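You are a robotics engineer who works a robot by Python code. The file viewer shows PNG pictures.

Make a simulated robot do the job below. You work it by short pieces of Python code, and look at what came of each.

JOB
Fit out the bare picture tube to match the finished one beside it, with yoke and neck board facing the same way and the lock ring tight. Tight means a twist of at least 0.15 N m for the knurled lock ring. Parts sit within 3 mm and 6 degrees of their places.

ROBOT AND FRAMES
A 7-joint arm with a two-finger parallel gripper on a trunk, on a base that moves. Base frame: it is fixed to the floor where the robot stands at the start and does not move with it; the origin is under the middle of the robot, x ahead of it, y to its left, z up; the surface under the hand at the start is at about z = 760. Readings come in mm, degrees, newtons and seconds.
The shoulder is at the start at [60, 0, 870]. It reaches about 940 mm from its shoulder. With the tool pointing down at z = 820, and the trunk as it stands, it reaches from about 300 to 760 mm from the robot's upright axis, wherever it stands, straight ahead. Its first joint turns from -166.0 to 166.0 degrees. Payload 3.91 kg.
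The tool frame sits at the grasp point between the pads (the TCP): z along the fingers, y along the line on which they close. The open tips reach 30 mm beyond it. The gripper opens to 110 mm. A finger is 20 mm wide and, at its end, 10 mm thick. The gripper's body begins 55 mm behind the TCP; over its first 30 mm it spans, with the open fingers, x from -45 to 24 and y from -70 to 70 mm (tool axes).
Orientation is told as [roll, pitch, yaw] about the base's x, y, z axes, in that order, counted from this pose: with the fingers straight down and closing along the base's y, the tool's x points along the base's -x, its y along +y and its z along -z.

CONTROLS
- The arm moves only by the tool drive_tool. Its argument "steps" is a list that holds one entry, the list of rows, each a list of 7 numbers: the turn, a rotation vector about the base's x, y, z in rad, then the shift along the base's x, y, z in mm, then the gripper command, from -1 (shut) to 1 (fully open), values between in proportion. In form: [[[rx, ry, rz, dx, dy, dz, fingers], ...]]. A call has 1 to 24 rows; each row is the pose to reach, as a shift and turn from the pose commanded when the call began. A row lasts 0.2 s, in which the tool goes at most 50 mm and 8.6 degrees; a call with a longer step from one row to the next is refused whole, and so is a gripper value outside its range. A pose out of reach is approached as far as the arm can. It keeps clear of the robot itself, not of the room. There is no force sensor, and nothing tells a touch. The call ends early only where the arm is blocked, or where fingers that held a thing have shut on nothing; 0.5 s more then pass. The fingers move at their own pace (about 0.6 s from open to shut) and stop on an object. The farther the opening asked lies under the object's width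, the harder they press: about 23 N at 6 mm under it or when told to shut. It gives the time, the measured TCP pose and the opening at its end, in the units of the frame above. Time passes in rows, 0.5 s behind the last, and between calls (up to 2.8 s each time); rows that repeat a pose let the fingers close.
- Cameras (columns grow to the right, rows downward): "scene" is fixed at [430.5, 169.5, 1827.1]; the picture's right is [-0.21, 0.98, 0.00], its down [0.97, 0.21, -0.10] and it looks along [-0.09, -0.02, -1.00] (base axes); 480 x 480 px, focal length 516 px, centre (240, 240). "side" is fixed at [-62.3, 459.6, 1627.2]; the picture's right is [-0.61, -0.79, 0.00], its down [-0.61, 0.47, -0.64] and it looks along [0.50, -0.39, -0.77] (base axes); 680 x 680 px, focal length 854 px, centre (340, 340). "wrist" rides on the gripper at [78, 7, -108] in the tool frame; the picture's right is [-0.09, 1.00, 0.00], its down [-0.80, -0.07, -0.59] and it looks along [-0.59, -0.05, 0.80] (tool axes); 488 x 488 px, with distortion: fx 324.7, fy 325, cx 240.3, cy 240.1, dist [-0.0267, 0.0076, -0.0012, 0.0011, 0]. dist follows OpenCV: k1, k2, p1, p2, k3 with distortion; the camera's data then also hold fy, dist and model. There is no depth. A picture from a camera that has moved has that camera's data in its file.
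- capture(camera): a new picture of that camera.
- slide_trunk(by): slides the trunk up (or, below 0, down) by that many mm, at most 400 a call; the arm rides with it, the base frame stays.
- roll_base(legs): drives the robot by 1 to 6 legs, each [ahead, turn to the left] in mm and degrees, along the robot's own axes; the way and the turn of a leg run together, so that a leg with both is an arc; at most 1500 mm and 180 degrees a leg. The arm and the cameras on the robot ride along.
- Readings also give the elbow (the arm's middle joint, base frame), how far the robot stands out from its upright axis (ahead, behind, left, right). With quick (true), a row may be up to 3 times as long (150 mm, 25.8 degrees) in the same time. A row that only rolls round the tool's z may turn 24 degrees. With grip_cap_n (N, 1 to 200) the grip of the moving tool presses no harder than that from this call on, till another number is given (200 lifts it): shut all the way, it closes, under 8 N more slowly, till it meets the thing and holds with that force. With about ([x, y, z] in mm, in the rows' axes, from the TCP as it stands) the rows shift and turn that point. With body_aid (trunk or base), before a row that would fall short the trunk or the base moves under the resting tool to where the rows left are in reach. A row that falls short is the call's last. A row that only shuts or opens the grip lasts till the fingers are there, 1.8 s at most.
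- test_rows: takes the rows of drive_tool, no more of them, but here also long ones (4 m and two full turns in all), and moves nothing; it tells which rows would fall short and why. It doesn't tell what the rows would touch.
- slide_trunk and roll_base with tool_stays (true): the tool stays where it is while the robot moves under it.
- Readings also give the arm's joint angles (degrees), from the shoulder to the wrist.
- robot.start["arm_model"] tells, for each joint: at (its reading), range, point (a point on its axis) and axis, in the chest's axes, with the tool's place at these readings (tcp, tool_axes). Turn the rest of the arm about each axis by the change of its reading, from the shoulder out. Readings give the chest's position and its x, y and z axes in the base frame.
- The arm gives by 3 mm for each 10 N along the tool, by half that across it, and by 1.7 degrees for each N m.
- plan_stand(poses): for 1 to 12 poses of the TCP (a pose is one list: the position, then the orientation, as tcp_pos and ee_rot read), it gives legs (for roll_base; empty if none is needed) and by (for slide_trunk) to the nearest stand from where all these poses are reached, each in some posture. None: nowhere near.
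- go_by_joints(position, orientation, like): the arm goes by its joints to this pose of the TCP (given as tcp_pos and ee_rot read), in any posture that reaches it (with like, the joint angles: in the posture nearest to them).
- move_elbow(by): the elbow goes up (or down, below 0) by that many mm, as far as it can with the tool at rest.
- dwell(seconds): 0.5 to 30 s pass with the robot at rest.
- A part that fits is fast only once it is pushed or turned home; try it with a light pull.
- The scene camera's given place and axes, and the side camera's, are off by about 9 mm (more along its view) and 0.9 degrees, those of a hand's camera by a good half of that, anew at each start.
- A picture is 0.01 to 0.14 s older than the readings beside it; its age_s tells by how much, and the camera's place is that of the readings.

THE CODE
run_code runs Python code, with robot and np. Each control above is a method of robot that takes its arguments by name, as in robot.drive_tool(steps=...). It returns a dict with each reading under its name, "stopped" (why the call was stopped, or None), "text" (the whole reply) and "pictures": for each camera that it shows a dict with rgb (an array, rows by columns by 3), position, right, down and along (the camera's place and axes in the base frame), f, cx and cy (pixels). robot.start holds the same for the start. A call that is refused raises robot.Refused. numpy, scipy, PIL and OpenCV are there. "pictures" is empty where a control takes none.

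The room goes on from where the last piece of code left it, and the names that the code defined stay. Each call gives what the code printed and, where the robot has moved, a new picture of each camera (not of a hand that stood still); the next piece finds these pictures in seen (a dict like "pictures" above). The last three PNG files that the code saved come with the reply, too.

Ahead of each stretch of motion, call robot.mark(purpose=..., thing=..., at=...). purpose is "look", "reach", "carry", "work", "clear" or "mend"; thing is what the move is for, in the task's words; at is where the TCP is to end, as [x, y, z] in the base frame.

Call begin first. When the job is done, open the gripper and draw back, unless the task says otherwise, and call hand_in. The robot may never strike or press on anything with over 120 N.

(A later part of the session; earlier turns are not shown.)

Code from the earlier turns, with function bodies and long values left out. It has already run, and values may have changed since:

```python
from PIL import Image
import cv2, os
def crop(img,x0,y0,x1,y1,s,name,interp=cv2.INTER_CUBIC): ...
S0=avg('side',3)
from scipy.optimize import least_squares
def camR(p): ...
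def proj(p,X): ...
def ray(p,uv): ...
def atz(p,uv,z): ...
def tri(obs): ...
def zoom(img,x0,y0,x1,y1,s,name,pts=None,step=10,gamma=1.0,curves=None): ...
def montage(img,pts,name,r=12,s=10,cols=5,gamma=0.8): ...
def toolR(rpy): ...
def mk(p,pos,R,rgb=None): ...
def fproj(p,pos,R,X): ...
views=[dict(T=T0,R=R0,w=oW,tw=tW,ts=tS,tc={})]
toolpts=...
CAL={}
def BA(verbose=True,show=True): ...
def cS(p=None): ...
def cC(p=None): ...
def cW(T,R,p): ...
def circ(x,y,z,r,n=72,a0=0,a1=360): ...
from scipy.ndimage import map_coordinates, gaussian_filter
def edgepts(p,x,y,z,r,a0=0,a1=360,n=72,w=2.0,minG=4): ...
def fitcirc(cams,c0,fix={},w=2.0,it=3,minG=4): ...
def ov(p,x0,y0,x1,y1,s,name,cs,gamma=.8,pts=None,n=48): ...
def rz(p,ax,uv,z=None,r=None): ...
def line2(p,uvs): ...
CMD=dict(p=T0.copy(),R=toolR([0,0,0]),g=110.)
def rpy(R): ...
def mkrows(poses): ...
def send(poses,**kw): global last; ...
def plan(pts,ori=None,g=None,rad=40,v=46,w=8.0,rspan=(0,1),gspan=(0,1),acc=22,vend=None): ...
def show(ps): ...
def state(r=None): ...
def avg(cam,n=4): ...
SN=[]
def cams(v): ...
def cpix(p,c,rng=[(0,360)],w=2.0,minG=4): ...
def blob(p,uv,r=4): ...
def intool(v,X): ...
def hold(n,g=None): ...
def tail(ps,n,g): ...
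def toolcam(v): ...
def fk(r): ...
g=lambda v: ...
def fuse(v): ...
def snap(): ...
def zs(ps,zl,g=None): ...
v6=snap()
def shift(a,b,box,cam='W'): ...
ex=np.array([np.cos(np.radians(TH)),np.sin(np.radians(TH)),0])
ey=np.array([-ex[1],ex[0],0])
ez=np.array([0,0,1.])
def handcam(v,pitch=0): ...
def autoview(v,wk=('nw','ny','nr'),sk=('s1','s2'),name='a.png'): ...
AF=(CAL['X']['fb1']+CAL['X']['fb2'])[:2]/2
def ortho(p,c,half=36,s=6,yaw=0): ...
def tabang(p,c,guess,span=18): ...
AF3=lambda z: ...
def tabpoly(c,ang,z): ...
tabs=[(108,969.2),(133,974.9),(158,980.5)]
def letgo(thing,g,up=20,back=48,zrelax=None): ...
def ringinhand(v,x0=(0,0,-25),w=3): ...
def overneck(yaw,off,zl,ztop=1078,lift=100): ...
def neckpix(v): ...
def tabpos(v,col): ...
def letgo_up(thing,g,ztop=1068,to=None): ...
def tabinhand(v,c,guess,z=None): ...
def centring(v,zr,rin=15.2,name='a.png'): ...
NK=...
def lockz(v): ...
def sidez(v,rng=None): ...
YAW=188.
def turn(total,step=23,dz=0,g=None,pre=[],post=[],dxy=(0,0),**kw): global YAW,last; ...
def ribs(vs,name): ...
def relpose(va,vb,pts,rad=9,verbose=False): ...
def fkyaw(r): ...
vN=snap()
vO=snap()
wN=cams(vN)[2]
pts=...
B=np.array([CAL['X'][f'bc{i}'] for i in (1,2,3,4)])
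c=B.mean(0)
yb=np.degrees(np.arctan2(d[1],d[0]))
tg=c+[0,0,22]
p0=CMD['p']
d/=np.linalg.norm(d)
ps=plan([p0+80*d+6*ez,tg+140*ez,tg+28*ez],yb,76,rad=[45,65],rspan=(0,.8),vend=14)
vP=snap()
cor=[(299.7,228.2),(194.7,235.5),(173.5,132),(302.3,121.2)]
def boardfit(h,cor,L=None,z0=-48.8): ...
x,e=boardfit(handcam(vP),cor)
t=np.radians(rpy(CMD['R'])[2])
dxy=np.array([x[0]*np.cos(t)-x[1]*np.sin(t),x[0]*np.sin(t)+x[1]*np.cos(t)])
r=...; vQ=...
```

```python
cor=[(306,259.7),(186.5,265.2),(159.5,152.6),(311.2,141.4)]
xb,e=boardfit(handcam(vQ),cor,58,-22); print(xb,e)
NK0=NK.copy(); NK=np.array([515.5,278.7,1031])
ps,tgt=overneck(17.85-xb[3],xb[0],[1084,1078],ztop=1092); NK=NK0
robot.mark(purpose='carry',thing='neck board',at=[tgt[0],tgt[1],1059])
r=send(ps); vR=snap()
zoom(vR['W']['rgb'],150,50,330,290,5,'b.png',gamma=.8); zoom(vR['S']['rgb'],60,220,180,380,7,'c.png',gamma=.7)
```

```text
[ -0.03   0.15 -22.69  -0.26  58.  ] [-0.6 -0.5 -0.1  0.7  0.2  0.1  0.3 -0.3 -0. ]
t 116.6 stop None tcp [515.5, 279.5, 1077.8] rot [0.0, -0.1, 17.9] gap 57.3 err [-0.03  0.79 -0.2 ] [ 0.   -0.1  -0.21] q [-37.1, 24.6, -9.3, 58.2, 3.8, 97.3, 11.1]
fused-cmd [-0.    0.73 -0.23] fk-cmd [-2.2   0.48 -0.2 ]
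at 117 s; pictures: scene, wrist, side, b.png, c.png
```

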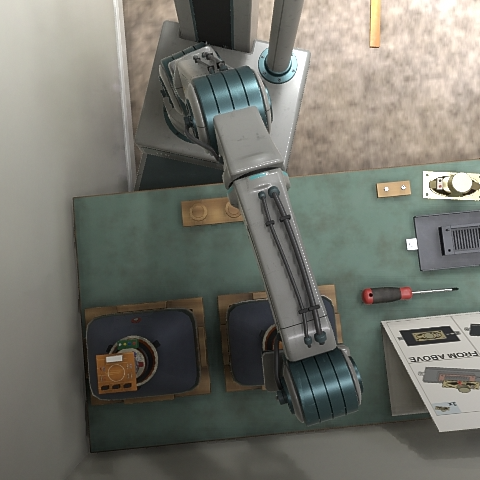

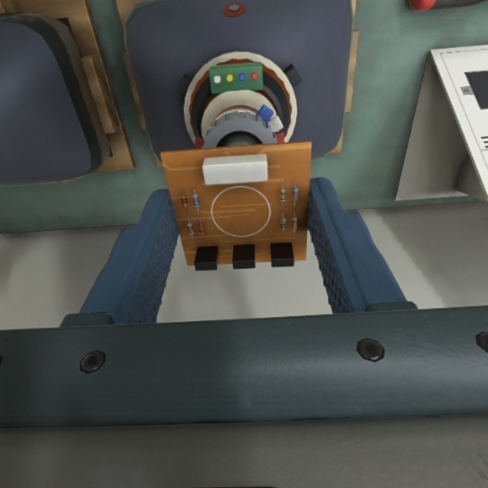

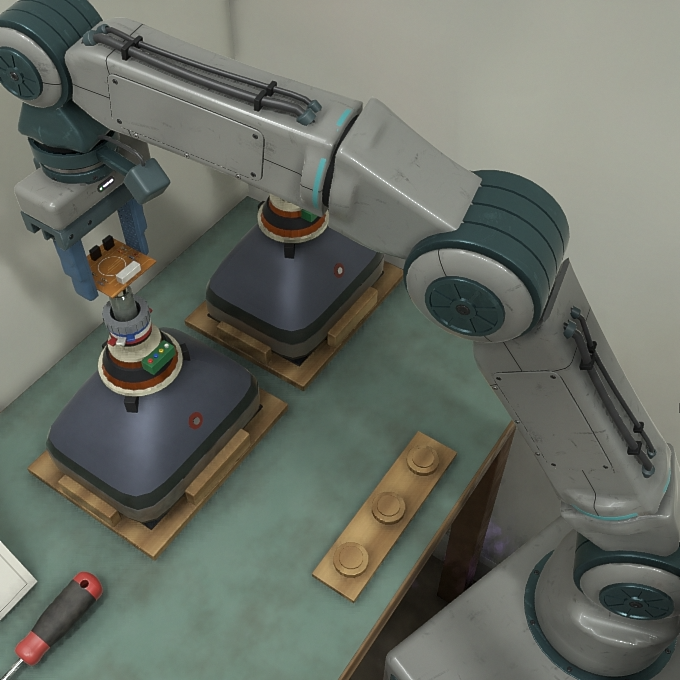

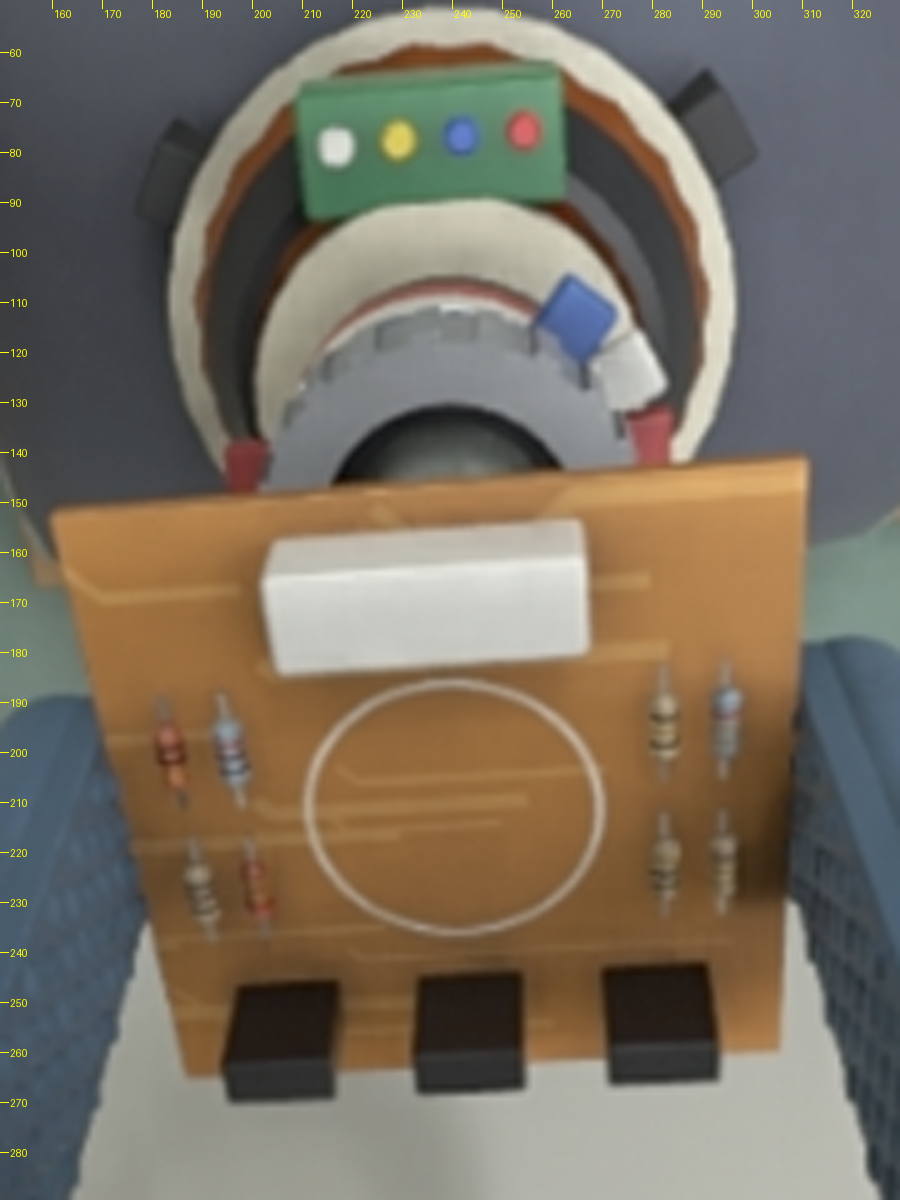

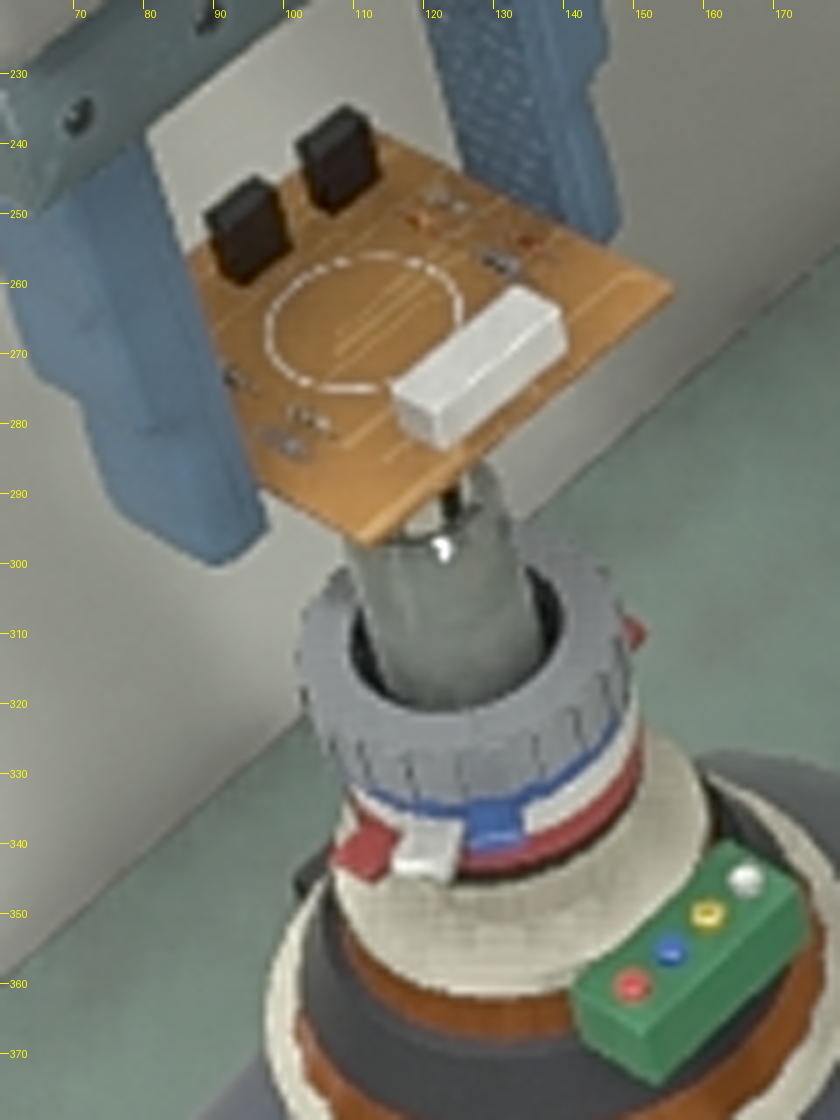

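```python
def ridgecirc(p,c,w=3):
    c=np.array(c,float)
    for it in range(3):
        uv=proj(p,circ(*c,n=60)); cen=proj(p,c[:3])[0]; E=[]
        for q in uv:
            m=(q-cen)/np.linalg.norm(q-cen); s=np.arange(-w,w+.01,.1)
            g=gaussian_filter(map_coordinates(p['rgb'][...,2].astype(float),[q[1]+s*m[1],q[0]+s*m[0]],order=3),4,mode='nearest'); i=g.argmax()
            if 0<i<len(s)-1: E.append(atz(p,q+s[i]*m,c[2]))
        E=np.array(E); x=least_squares(lambda x:np.hypot(E[:,0]-x[0],E[:,1]-x[1])-x[2],c[[0,1,3]],loss='cauchy',f_scale=.2).x; c[[0,1,3]]=x; w=1.5
    return c
sR,cR,wR=cams(vR); hR=handcam(vR)
ch=ridgecirc(hR,[0,0,-22.6,12.7]); cs_=ridgecirc(sR,[*atz(sR,(111.3,265.5),1055.2),12.7]); print(ch,cs_)
toolpts.update(bo=([0,0,22.6],1),bq3=([29,-29,22.6],1),bq4=([29,29,22.6],1))
autoview(vR,sk=('s2','s3'),name='c.png')
vR['tw']=dict(bo=tuple(proj(hR,ch[:3])[0]),bq3=(159.5,152.6),bq4=(311.2,141.4))
vR['ts'].update(bo=tuple(proj(sR,cs_[:3])[0]),bq3=(156.3,260.2),bq4=(112,297))
vR['w']['an_b']=blob(wR,proj(wR,CAL['X']['an_b'])[0],6)
views.append(vR); BA(show=False); NK=CAL['X']['nk']; Tv,Rv=CAL['vs'][-1]
bo=Rv@CAL['TP']['bo']+Tv; print('neck',NK,'board centre',bo,'hand',Tv-CMD['p'],rpy(Rv))
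wR=cW(Tv,Rv,vR['W']); sR=cS(vR['S'])
print('lock bore',fitcirc([(wR,[(145,255)]),(sR,[(60,290)])],[*NK[:2],993,15.05],w=2))
print('finished board centre',*tri([(p,tuple(proj(p,ridgecirc(p,[*AF,1036.5,12.7],2)[:3])[0])) for p in (cS(),cC())]))
# key direction
h=handcam(v6); a,b=atz(h,(236.3,216.5),-15.9),atz(h,(245.3,216.2),-15.9); n=fitcirc([(h,[(-110,110)])],[0.3,0,-15.9,6.9],fix={2:-15.9},w=2)[0]
m=atz(h,(239.7,207),-16.5); print('key',17.0+np.degrees(np.arctan2(*(n[:2]-m[:2])[::-1])))
```

```text
[  0.14   0.02 -22.6   12.58] [ 515.46  279.03 1055.2    12.51]
cams
[[  2.64  -0.84   6.58   0.11  -0.06  -0.07]
 [  1.62   0.93 -13.94  -0.39   0.18  -0.21]
 [  1.08  -4.72   9.95  -0.48  -0.04  -0.4 ]]
sd
[[1.34 1.14 0.83 0.07 0.08 0.06]
 [1.67 1.69 1.12 0.1  0.09 0.08]
 [0.3  0.28 0.38 0.08 0.08 0.07]]
views
[[-0.37 -0.02  0.   -0.03  0.09 -0.05]
 [-0.04  0.27 -0.01 -0.    0.02 -0.03]
 [-0.28  0.1  -0.1  -0.    0.02  0.03]
 [ 0.49  0.04  0.5  -0.05 -0.02  0.01]
 [ 0.11 -0.85  0.   -0.07 -0.02  0.03]
 [ 0.7   0.47 -0.01  0.02 -0.03  0.01]
 [ 0.19 -0.04  0.15  0.05 -0.02 -0.  ]
 [-0.49 -0.37 -0.08 -0.    0.02 -0.01]
 [ 0.12  0.22 -0.39 -0.01 -0.06  0.04]
 [-0.33 -0.04 -0.03  0.05 -0.05 -0.  ]]
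rms 0.1898616224678194 big [('W3', 'f_nl', array([-1. ,  0.5]))]
{'Lp': array([  9.99, -55.2 ,  30.08]), 'Lm': array([ -9.63, -55.27,  30.2 ]), 'Rp': array([ 9.91, 55.52, 30.07]), 'Rm': array([-9.69, 55.5 , 30.03]), 's1': array([ 22.82, -25.28, -62.81]), 's2': array([ 23.36,  25.1 , -63.14]), 'Lp1': array([  9.88, -29.27,  29.98]), 'Rp1': array([ 9.89, 29.56, 29.97]), 'hw': array([ 33.42, -12.12,  31.9 ]), 'hy': array([33.53, -4.05, 31.66]), 'hr': array([33.59, 11.87, 31.91]), 'hh': array([-0.47,  0.07, 20.15]), 's3': array([ 23.11,  46.04, -63.25]), 'bo': array([ 0.14,  0.01, 22.23]), 'bq3': array([ 29.31, -28.79,  22.55]), 'bq4': array([29.09, 28.96, 21.85])}
neck [ 515.72  278.73 1031.1 ] board centre [ 515.1   279.38 1055.5 ] hand [-0.33  0.68 -0.26] [ 0.03 -0.12 17.98]
lock bore (array([515.6 , 278.85, 992.83,  14.95]), 0.1, [27, 57])
finished board centre [ 600.92   17.2  1037.21] [array([-0.1,  0. ]), array([-0., -0.])]
key 17.283152654044525
at 117 s; pictures: t1.png, t2.png, c.png
```

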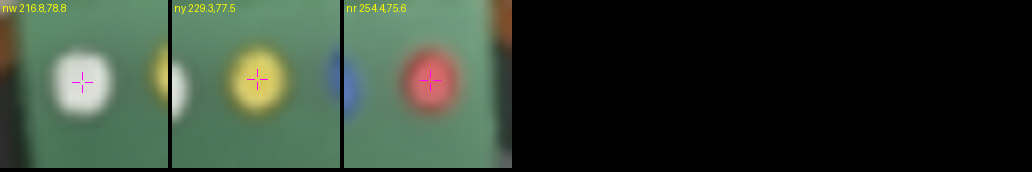

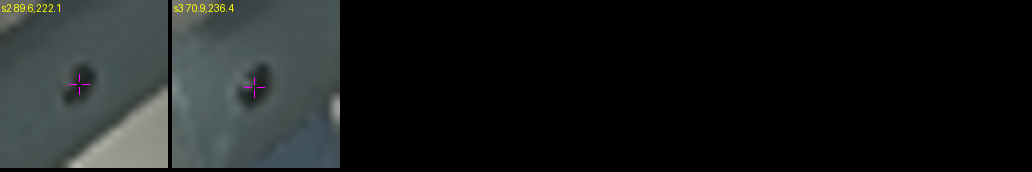

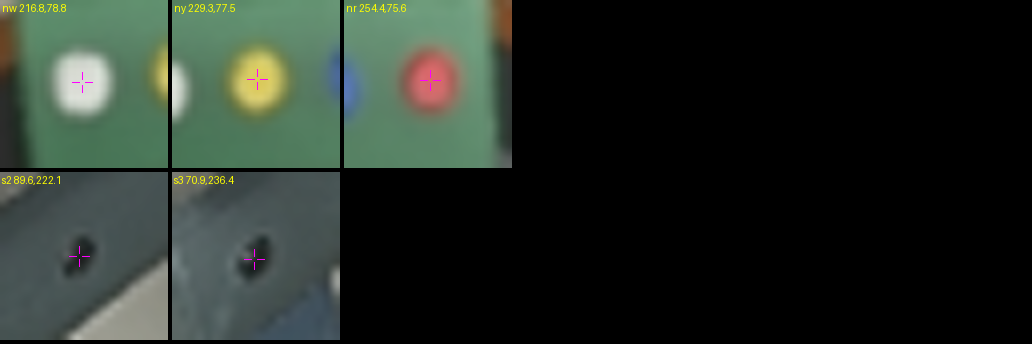

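```python
def boardz(v):
    s=cS(v['S']); h=handcam(v); z=v['T'][2]-22.3
    ch=ridgecirc(h,[0,0,-22.3,12.6]); c=ridgecirc(s,[*NK[:2],z,12.55]); o,d=ray(s,proj(s,c[:3])[0]); t=(NK[:2]-o[:2])@d[:2]/(d[:2]@d[:2])
    print('in hand',ch,'on axis',o+t*d,'connector',shift(vR,v,(196,148,272,188))); return (o+t*d)[2]
p=CMD['p']+[.5,-.55,0]
r=send(zs([(np.array([p[0],p[1],1075]),CMD['R'],0)],[1072,1069,1066])); vS=snap(); boardz(vS)
if vS['T'][2]-CMD['p'][2]<2:
    r=send(zs([],[1063,1060,1057.5,1055.5])); vT=snap(); boardz(vT)
zoom(SN[-1]['S']['rgb'],60,220,180,380,7,'c.png',gamma=.7)
```

```text
t 117.6 stop None tcp [515.6, 279.5, 1067.0] rot [0.1, -0.3, 18.1] gap 57.3 err [-0.43  1.34  1.  ] [ 0.1  -0.3  -0.01] q [-37.0, 24.0, -9.3, 60.9, 3.8, 95.1, 10.9]
fused-cmd [-0.08  0.81  0.7 ] fk-cmd [-1.9  -1.06  1.31]
in hand [ -0.09   0.05 -22.3   12.53] on axis [ 515.59  278.32 1045.3 ] connector (array([-0.02,  0.  ], dtype=float32), 1.0)
t 118.7 stop None tcp [516.4, 278.5, 1059.4] rot [0.1, -0.7, 17.9] gap 57.3 err [0.37 0.34 3.9 ] [ 0.1  -0.7  -0.21] q [-37.1, 23.7, -9.2, 62.5, 3.7, 93.6, 11.0]
fused-cmd [ 0.31 -0.01  4.37] fk-cmd [-2.07 -0.47  4.82]
in hand [ -0.09   0.05 -22.3   12.53] on axis [ 515.65  278.49 1038.47] connector (array([-0.01,  0.01], dtype=float32), 0.999)
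at 119 s; pictures: scene, wrist, side, c.png
```

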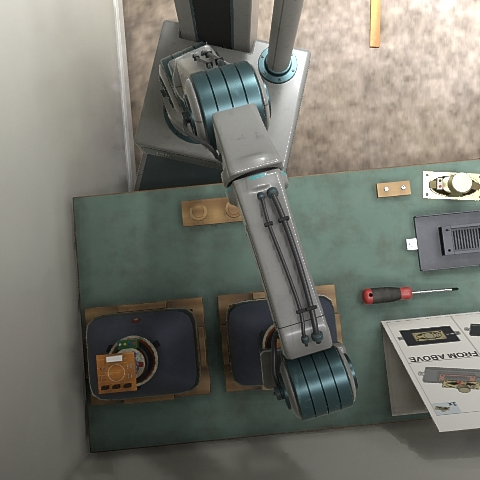

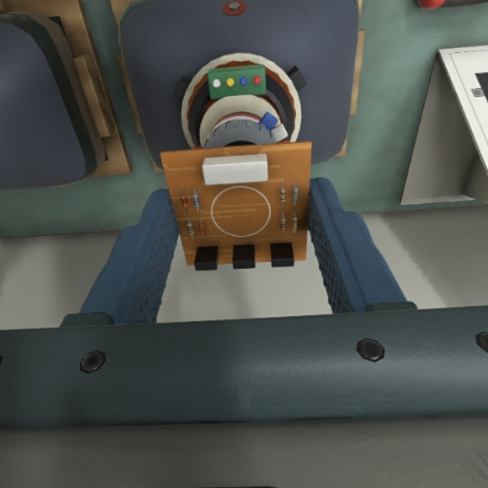

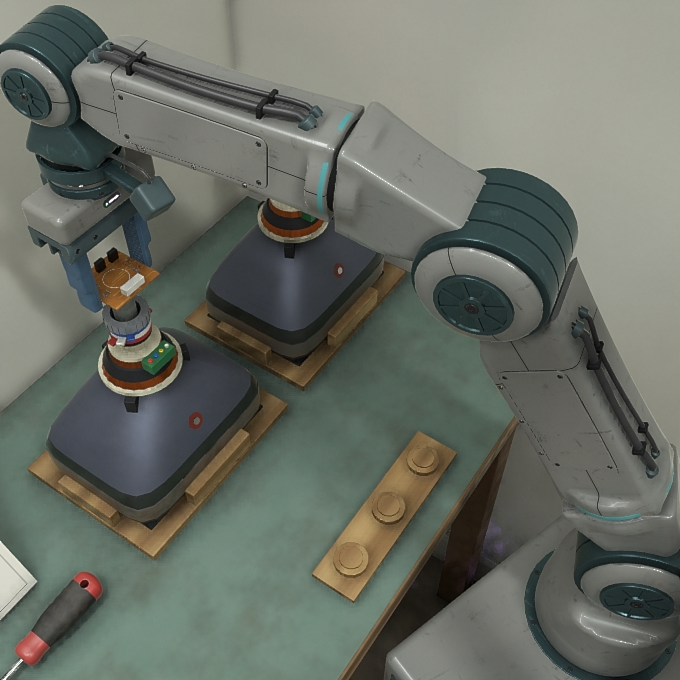

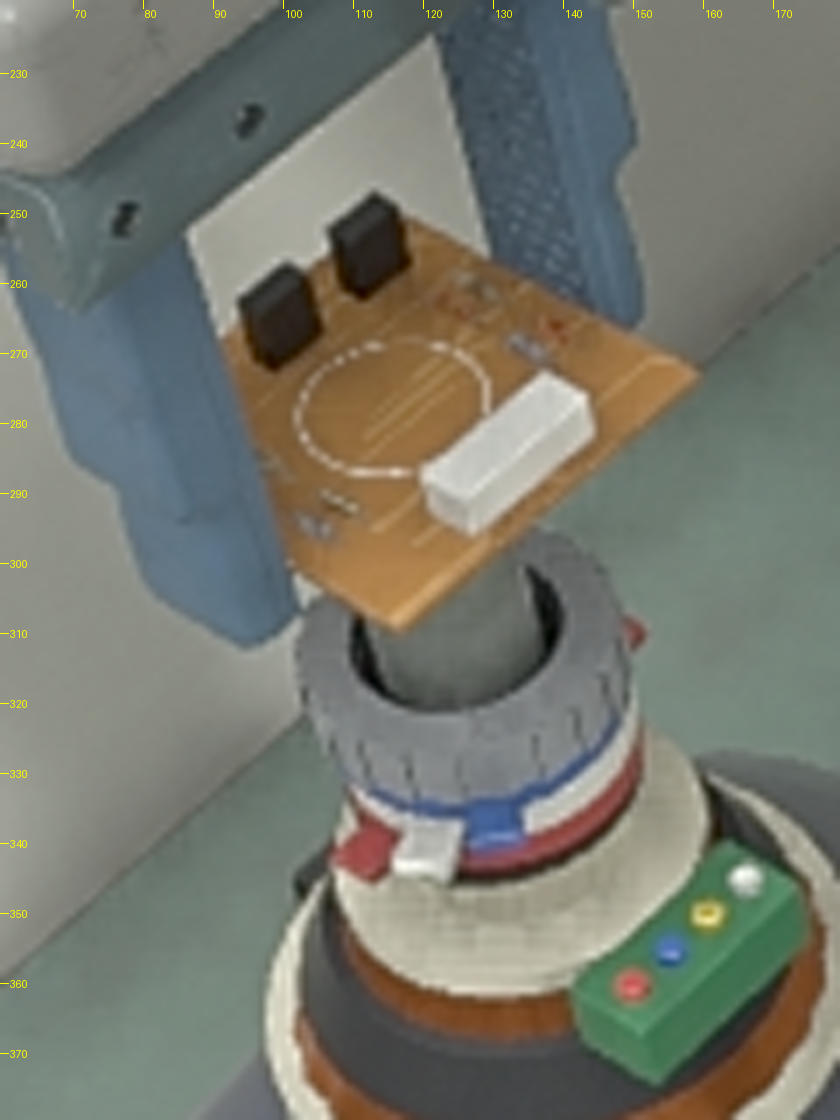

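```python
robot.mark(purpose='work',thing='neck board',at=[*CMD['p'][:2],1059])
r=send(zs([],[1053.5,1051.5])); vU=snap(); boardz(vU)
```

```text
t 119.4 stop None tcp [516.6, 278.6, 1058.8] rot [0.1, -0.6, 17.9] gap 57.3 err [0.57 0.44 7.3 ] [ 0.1  -0.6  -0.21] q [-37.1, 23.6, -9.2, 62.9, 3.7, 93.1, 10.9]
fused-cmd [-0.13  0.06  6.81] fk-cmd [-0.46  0.58  5.74]
in hand [ -0.09   0.06 -22.3   12.53] on axis [ 515.63  278.44 1037.33] connector (array([0.05, 0.05], dtype=float32), 0.999)
at 119 s; pictures: scene, wrist, side
```

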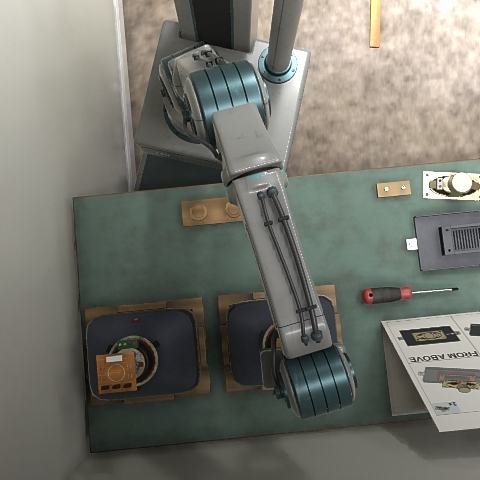

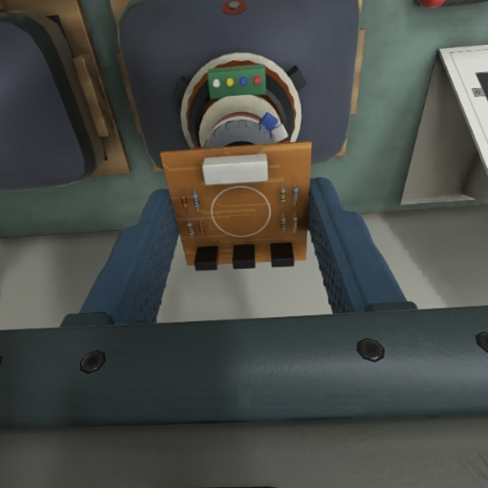

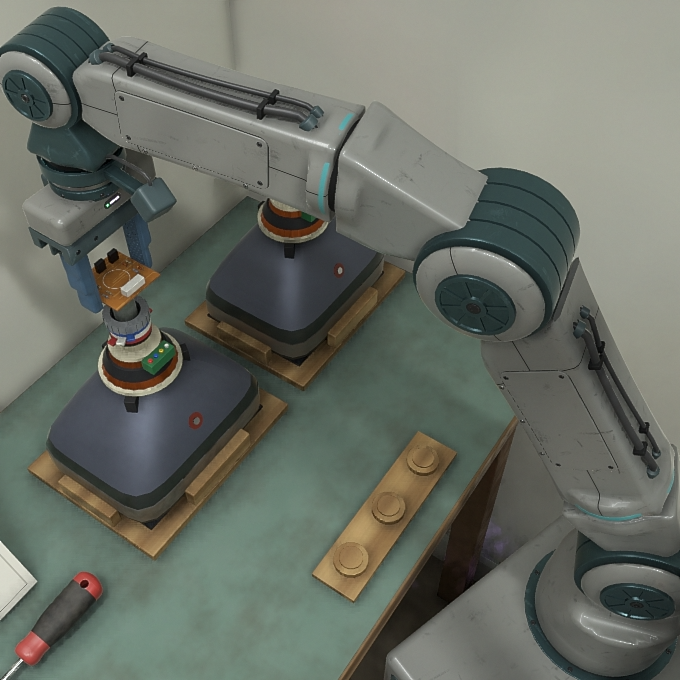

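```python
r=send(zs([],[1056.5,1060.5])); vV=snap(); boardz(vV)
print(shift(vU,vV,(100,262,158,300),'S'))
```

```text
t 120.1 stop None tcp [516.9, 278.8, 1058.8] rot [-0.1, 0.1, 17.9] gap 57.3 err [ 0.87  0.64 -1.7 ] [-0.1   0.1  -0.21] q [-37.1, 23.9, -9.1, 62.2, 3.6, 94.1, 11.0]
fused-cmd [ 0.8   0.23 -1.66] fk-cmd [-1.1   1.13 -0.67]
in hand [ -0.08   0.05 -22.3   12.53] on axis [ 515.67  278.55 1037.37] connector (array([-0.01,  0.  ], dtype=float32), 1.0)
(array([-0.22, -0.15], dtype=float32), 0.995)
at 120 s; pictures: scene, wrist, side
```

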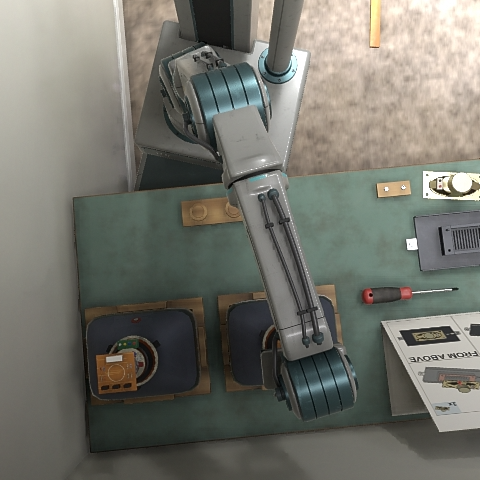

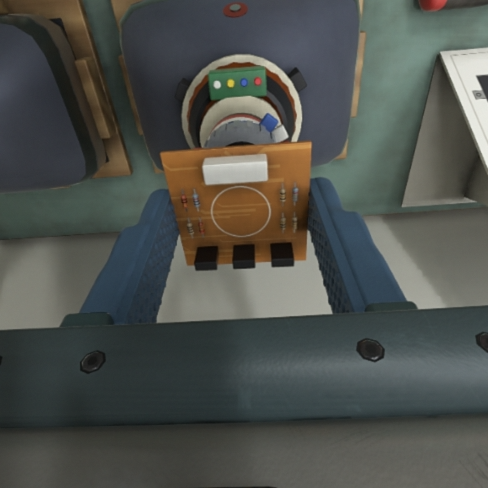

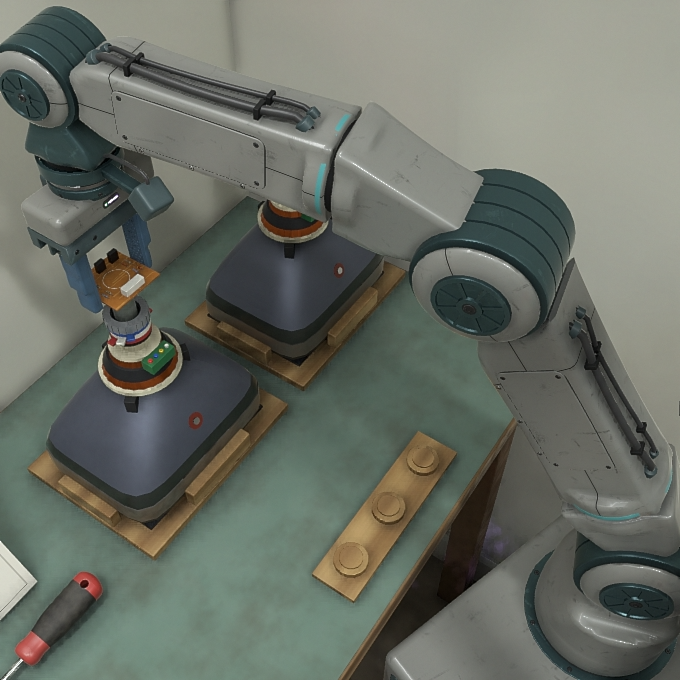

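```python
p0=CMD['p'].copy(); end=np.array([385,200,1150.])
robot.mark(purpose='clear',thing='neck board',at=end.tolist())
ps=plan([p0+65*ez,end],rad=35,acc=18,vend=18); n=len(ps)
r=send(hold(1,80)+[(p,R,min(110,80+10*(i+1))) for i,(p,R,_) in enumerate(ps)],grip_cap_n=200); vW=snap()
s,c,w=cams(vW)
print('new board',boardz.__name__, )
cc=ridgecirc(s,[*NK[:2],1037.3,12.55]); o,d=ray(s,proj(s,cc[:3])[0]); t=(NK[:2]-o[:2])@d[:2]/(d[:2]@d[:2]); print(o+t*d)
def model(A):
    sq=np.array([[*A[:2],1037.2]+a*29*ex+b*29*ey for u in np.linspace(-1,1,9) for a,b in[(u,1),(u,-1),(1,u),(-1,u)]])
    pins=np.array([CAL['X'][k]+[A[0]-AF[0],A[1]-AF[1],0] for k in('fw','fy','fr')])
    return [sq,pins,circ(*A[:2],993.2,15,n=24)]+[tabpoly(A,a,z)[:9] for a,z in tabs]
a=zoom(vW['S']['rgb'],65,240,195,405,6,None,curves=[proj(s,X) for X in model(NK)],gamma=.8)
b=zoom(S0['rgb'],240,100,350,241,7,None,curves=[proj(cS(),X) for X in model(AF)],gamma=.8)
M=Image.new('RGB',(a.width+b.width,a.height)); M.paste(a,(0,0)); M.paste(b,(a.width,0)); M.save('a.png')
Image.fromarray(cv2.resize(vW['W']['rgb'][:330],None,fx=3,fy=3,interpolation=cv2.INTER_CUBIC)).save('b.png')
```

```text
t 122.4 stop None tcp [383.1, 200.3, 1148.2] rot [-0.2, 0.0, 17.9] gap 110.0 err [-1.9  0.3 -1.8] [-0.2   0.   -0.21] q [-39.2, 1.0, -7.6, 77.8, -0.1, 101.1, 13.6]
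fused-cmd [-1.8   0.48 -1.44] fk-cmd [-1.52  0.29 -0.68]
new board boardz
[ 515.66  278.54 1037.36]
at 122 s; pictures: scene, wrist, side, a.png, b.png
```

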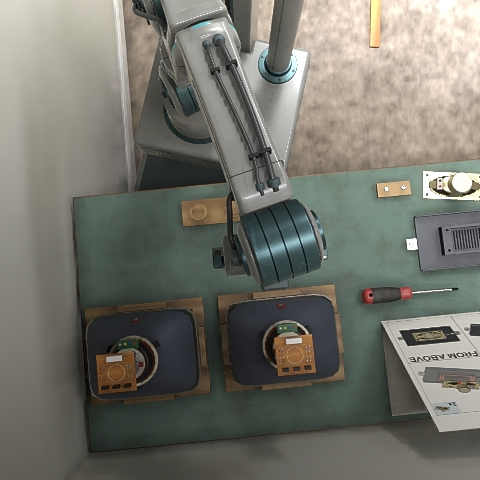

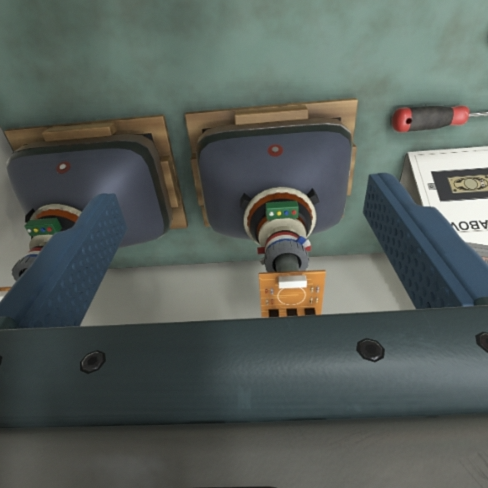

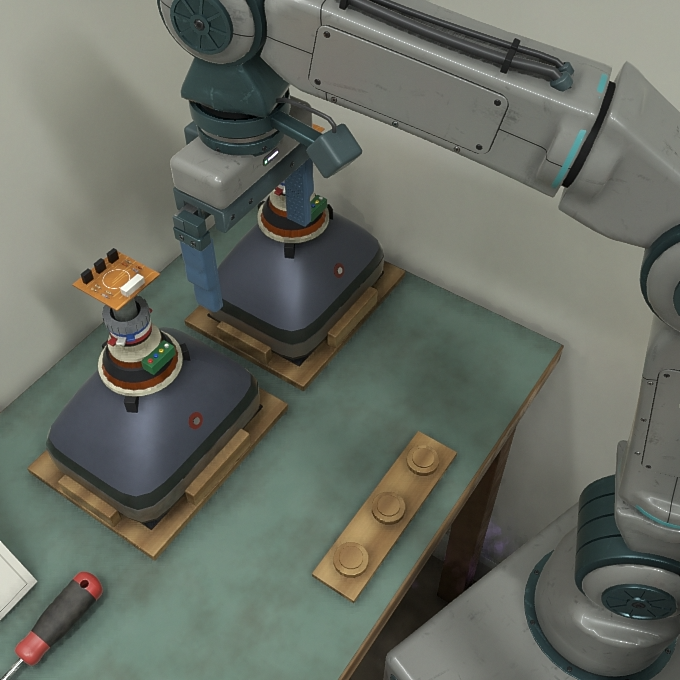

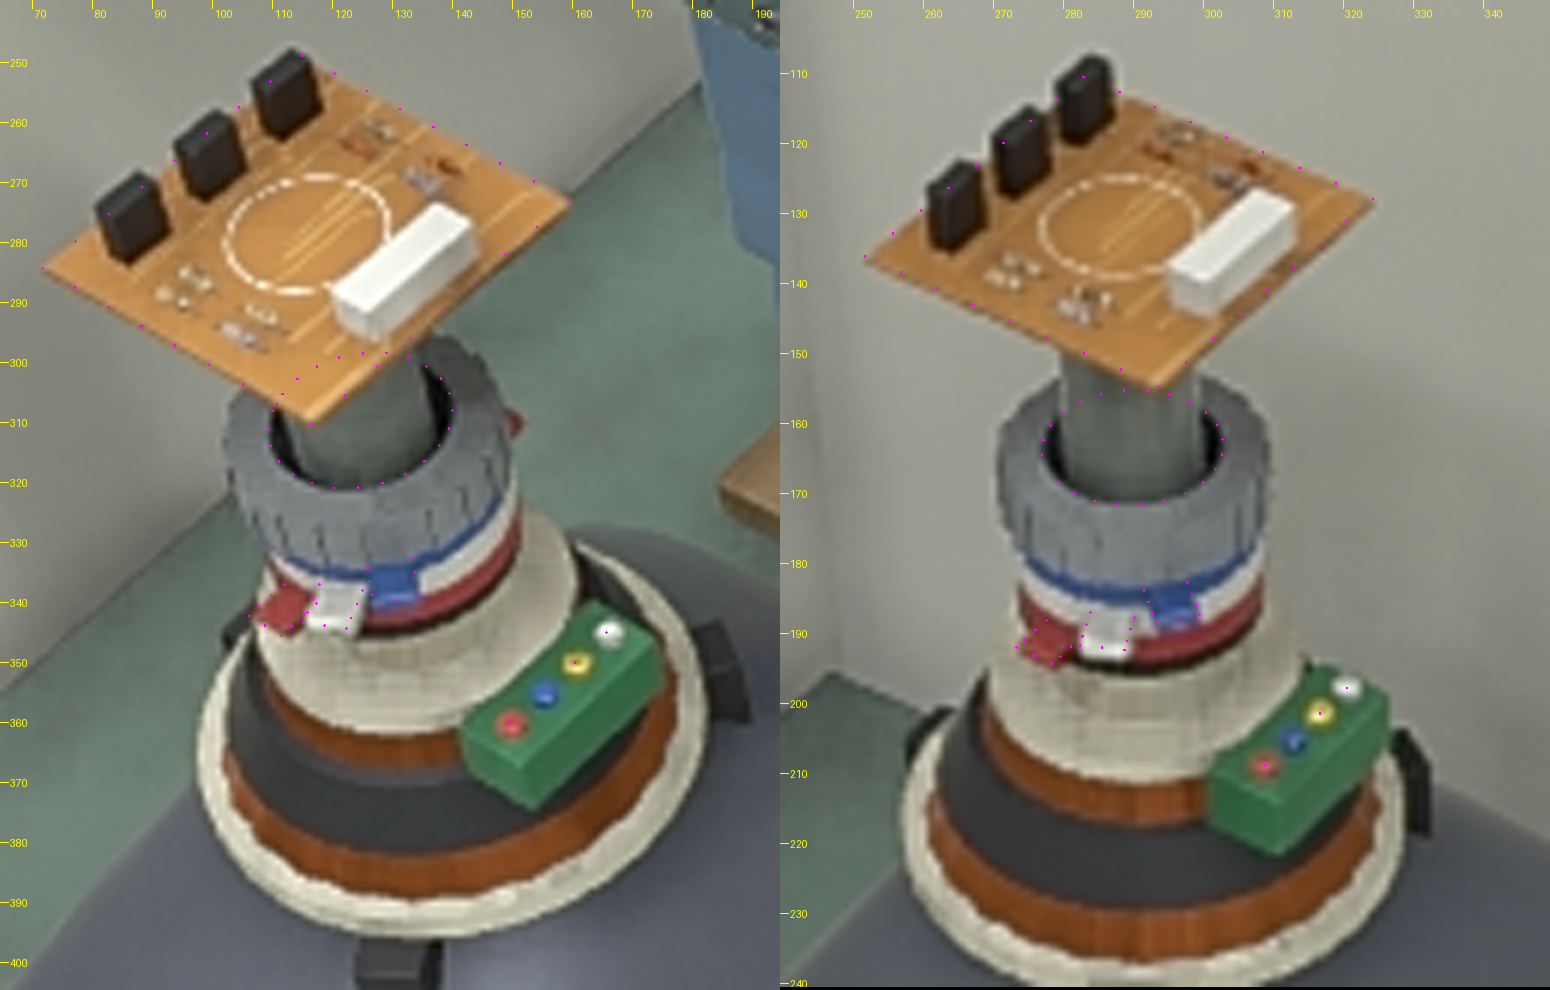

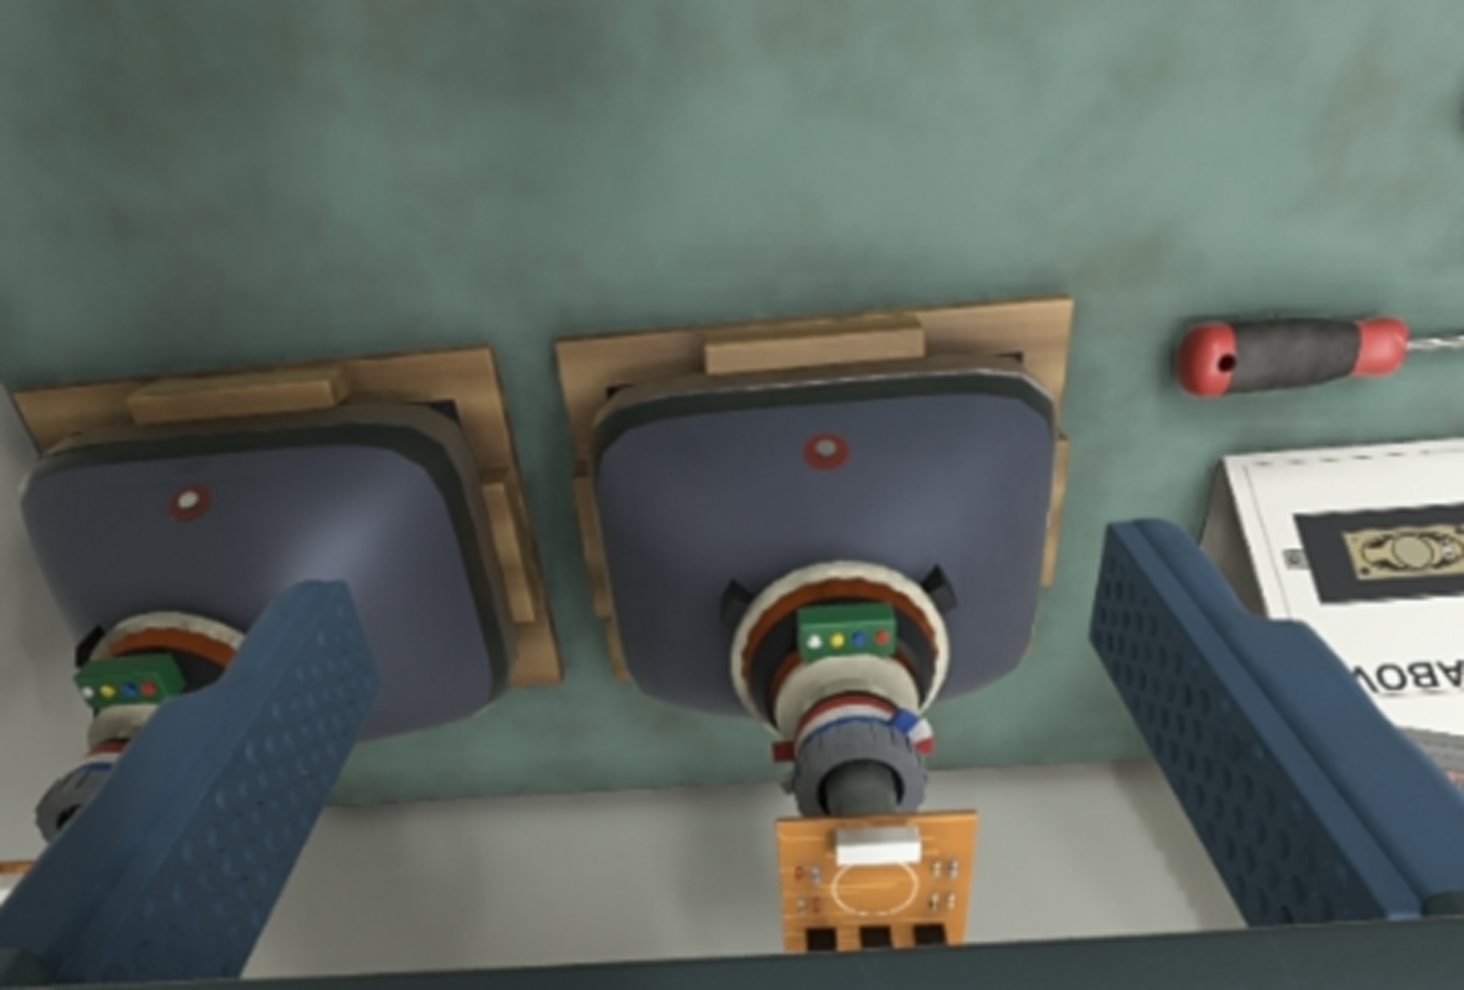

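Request:
hand_in()

```text
Handed in.
```

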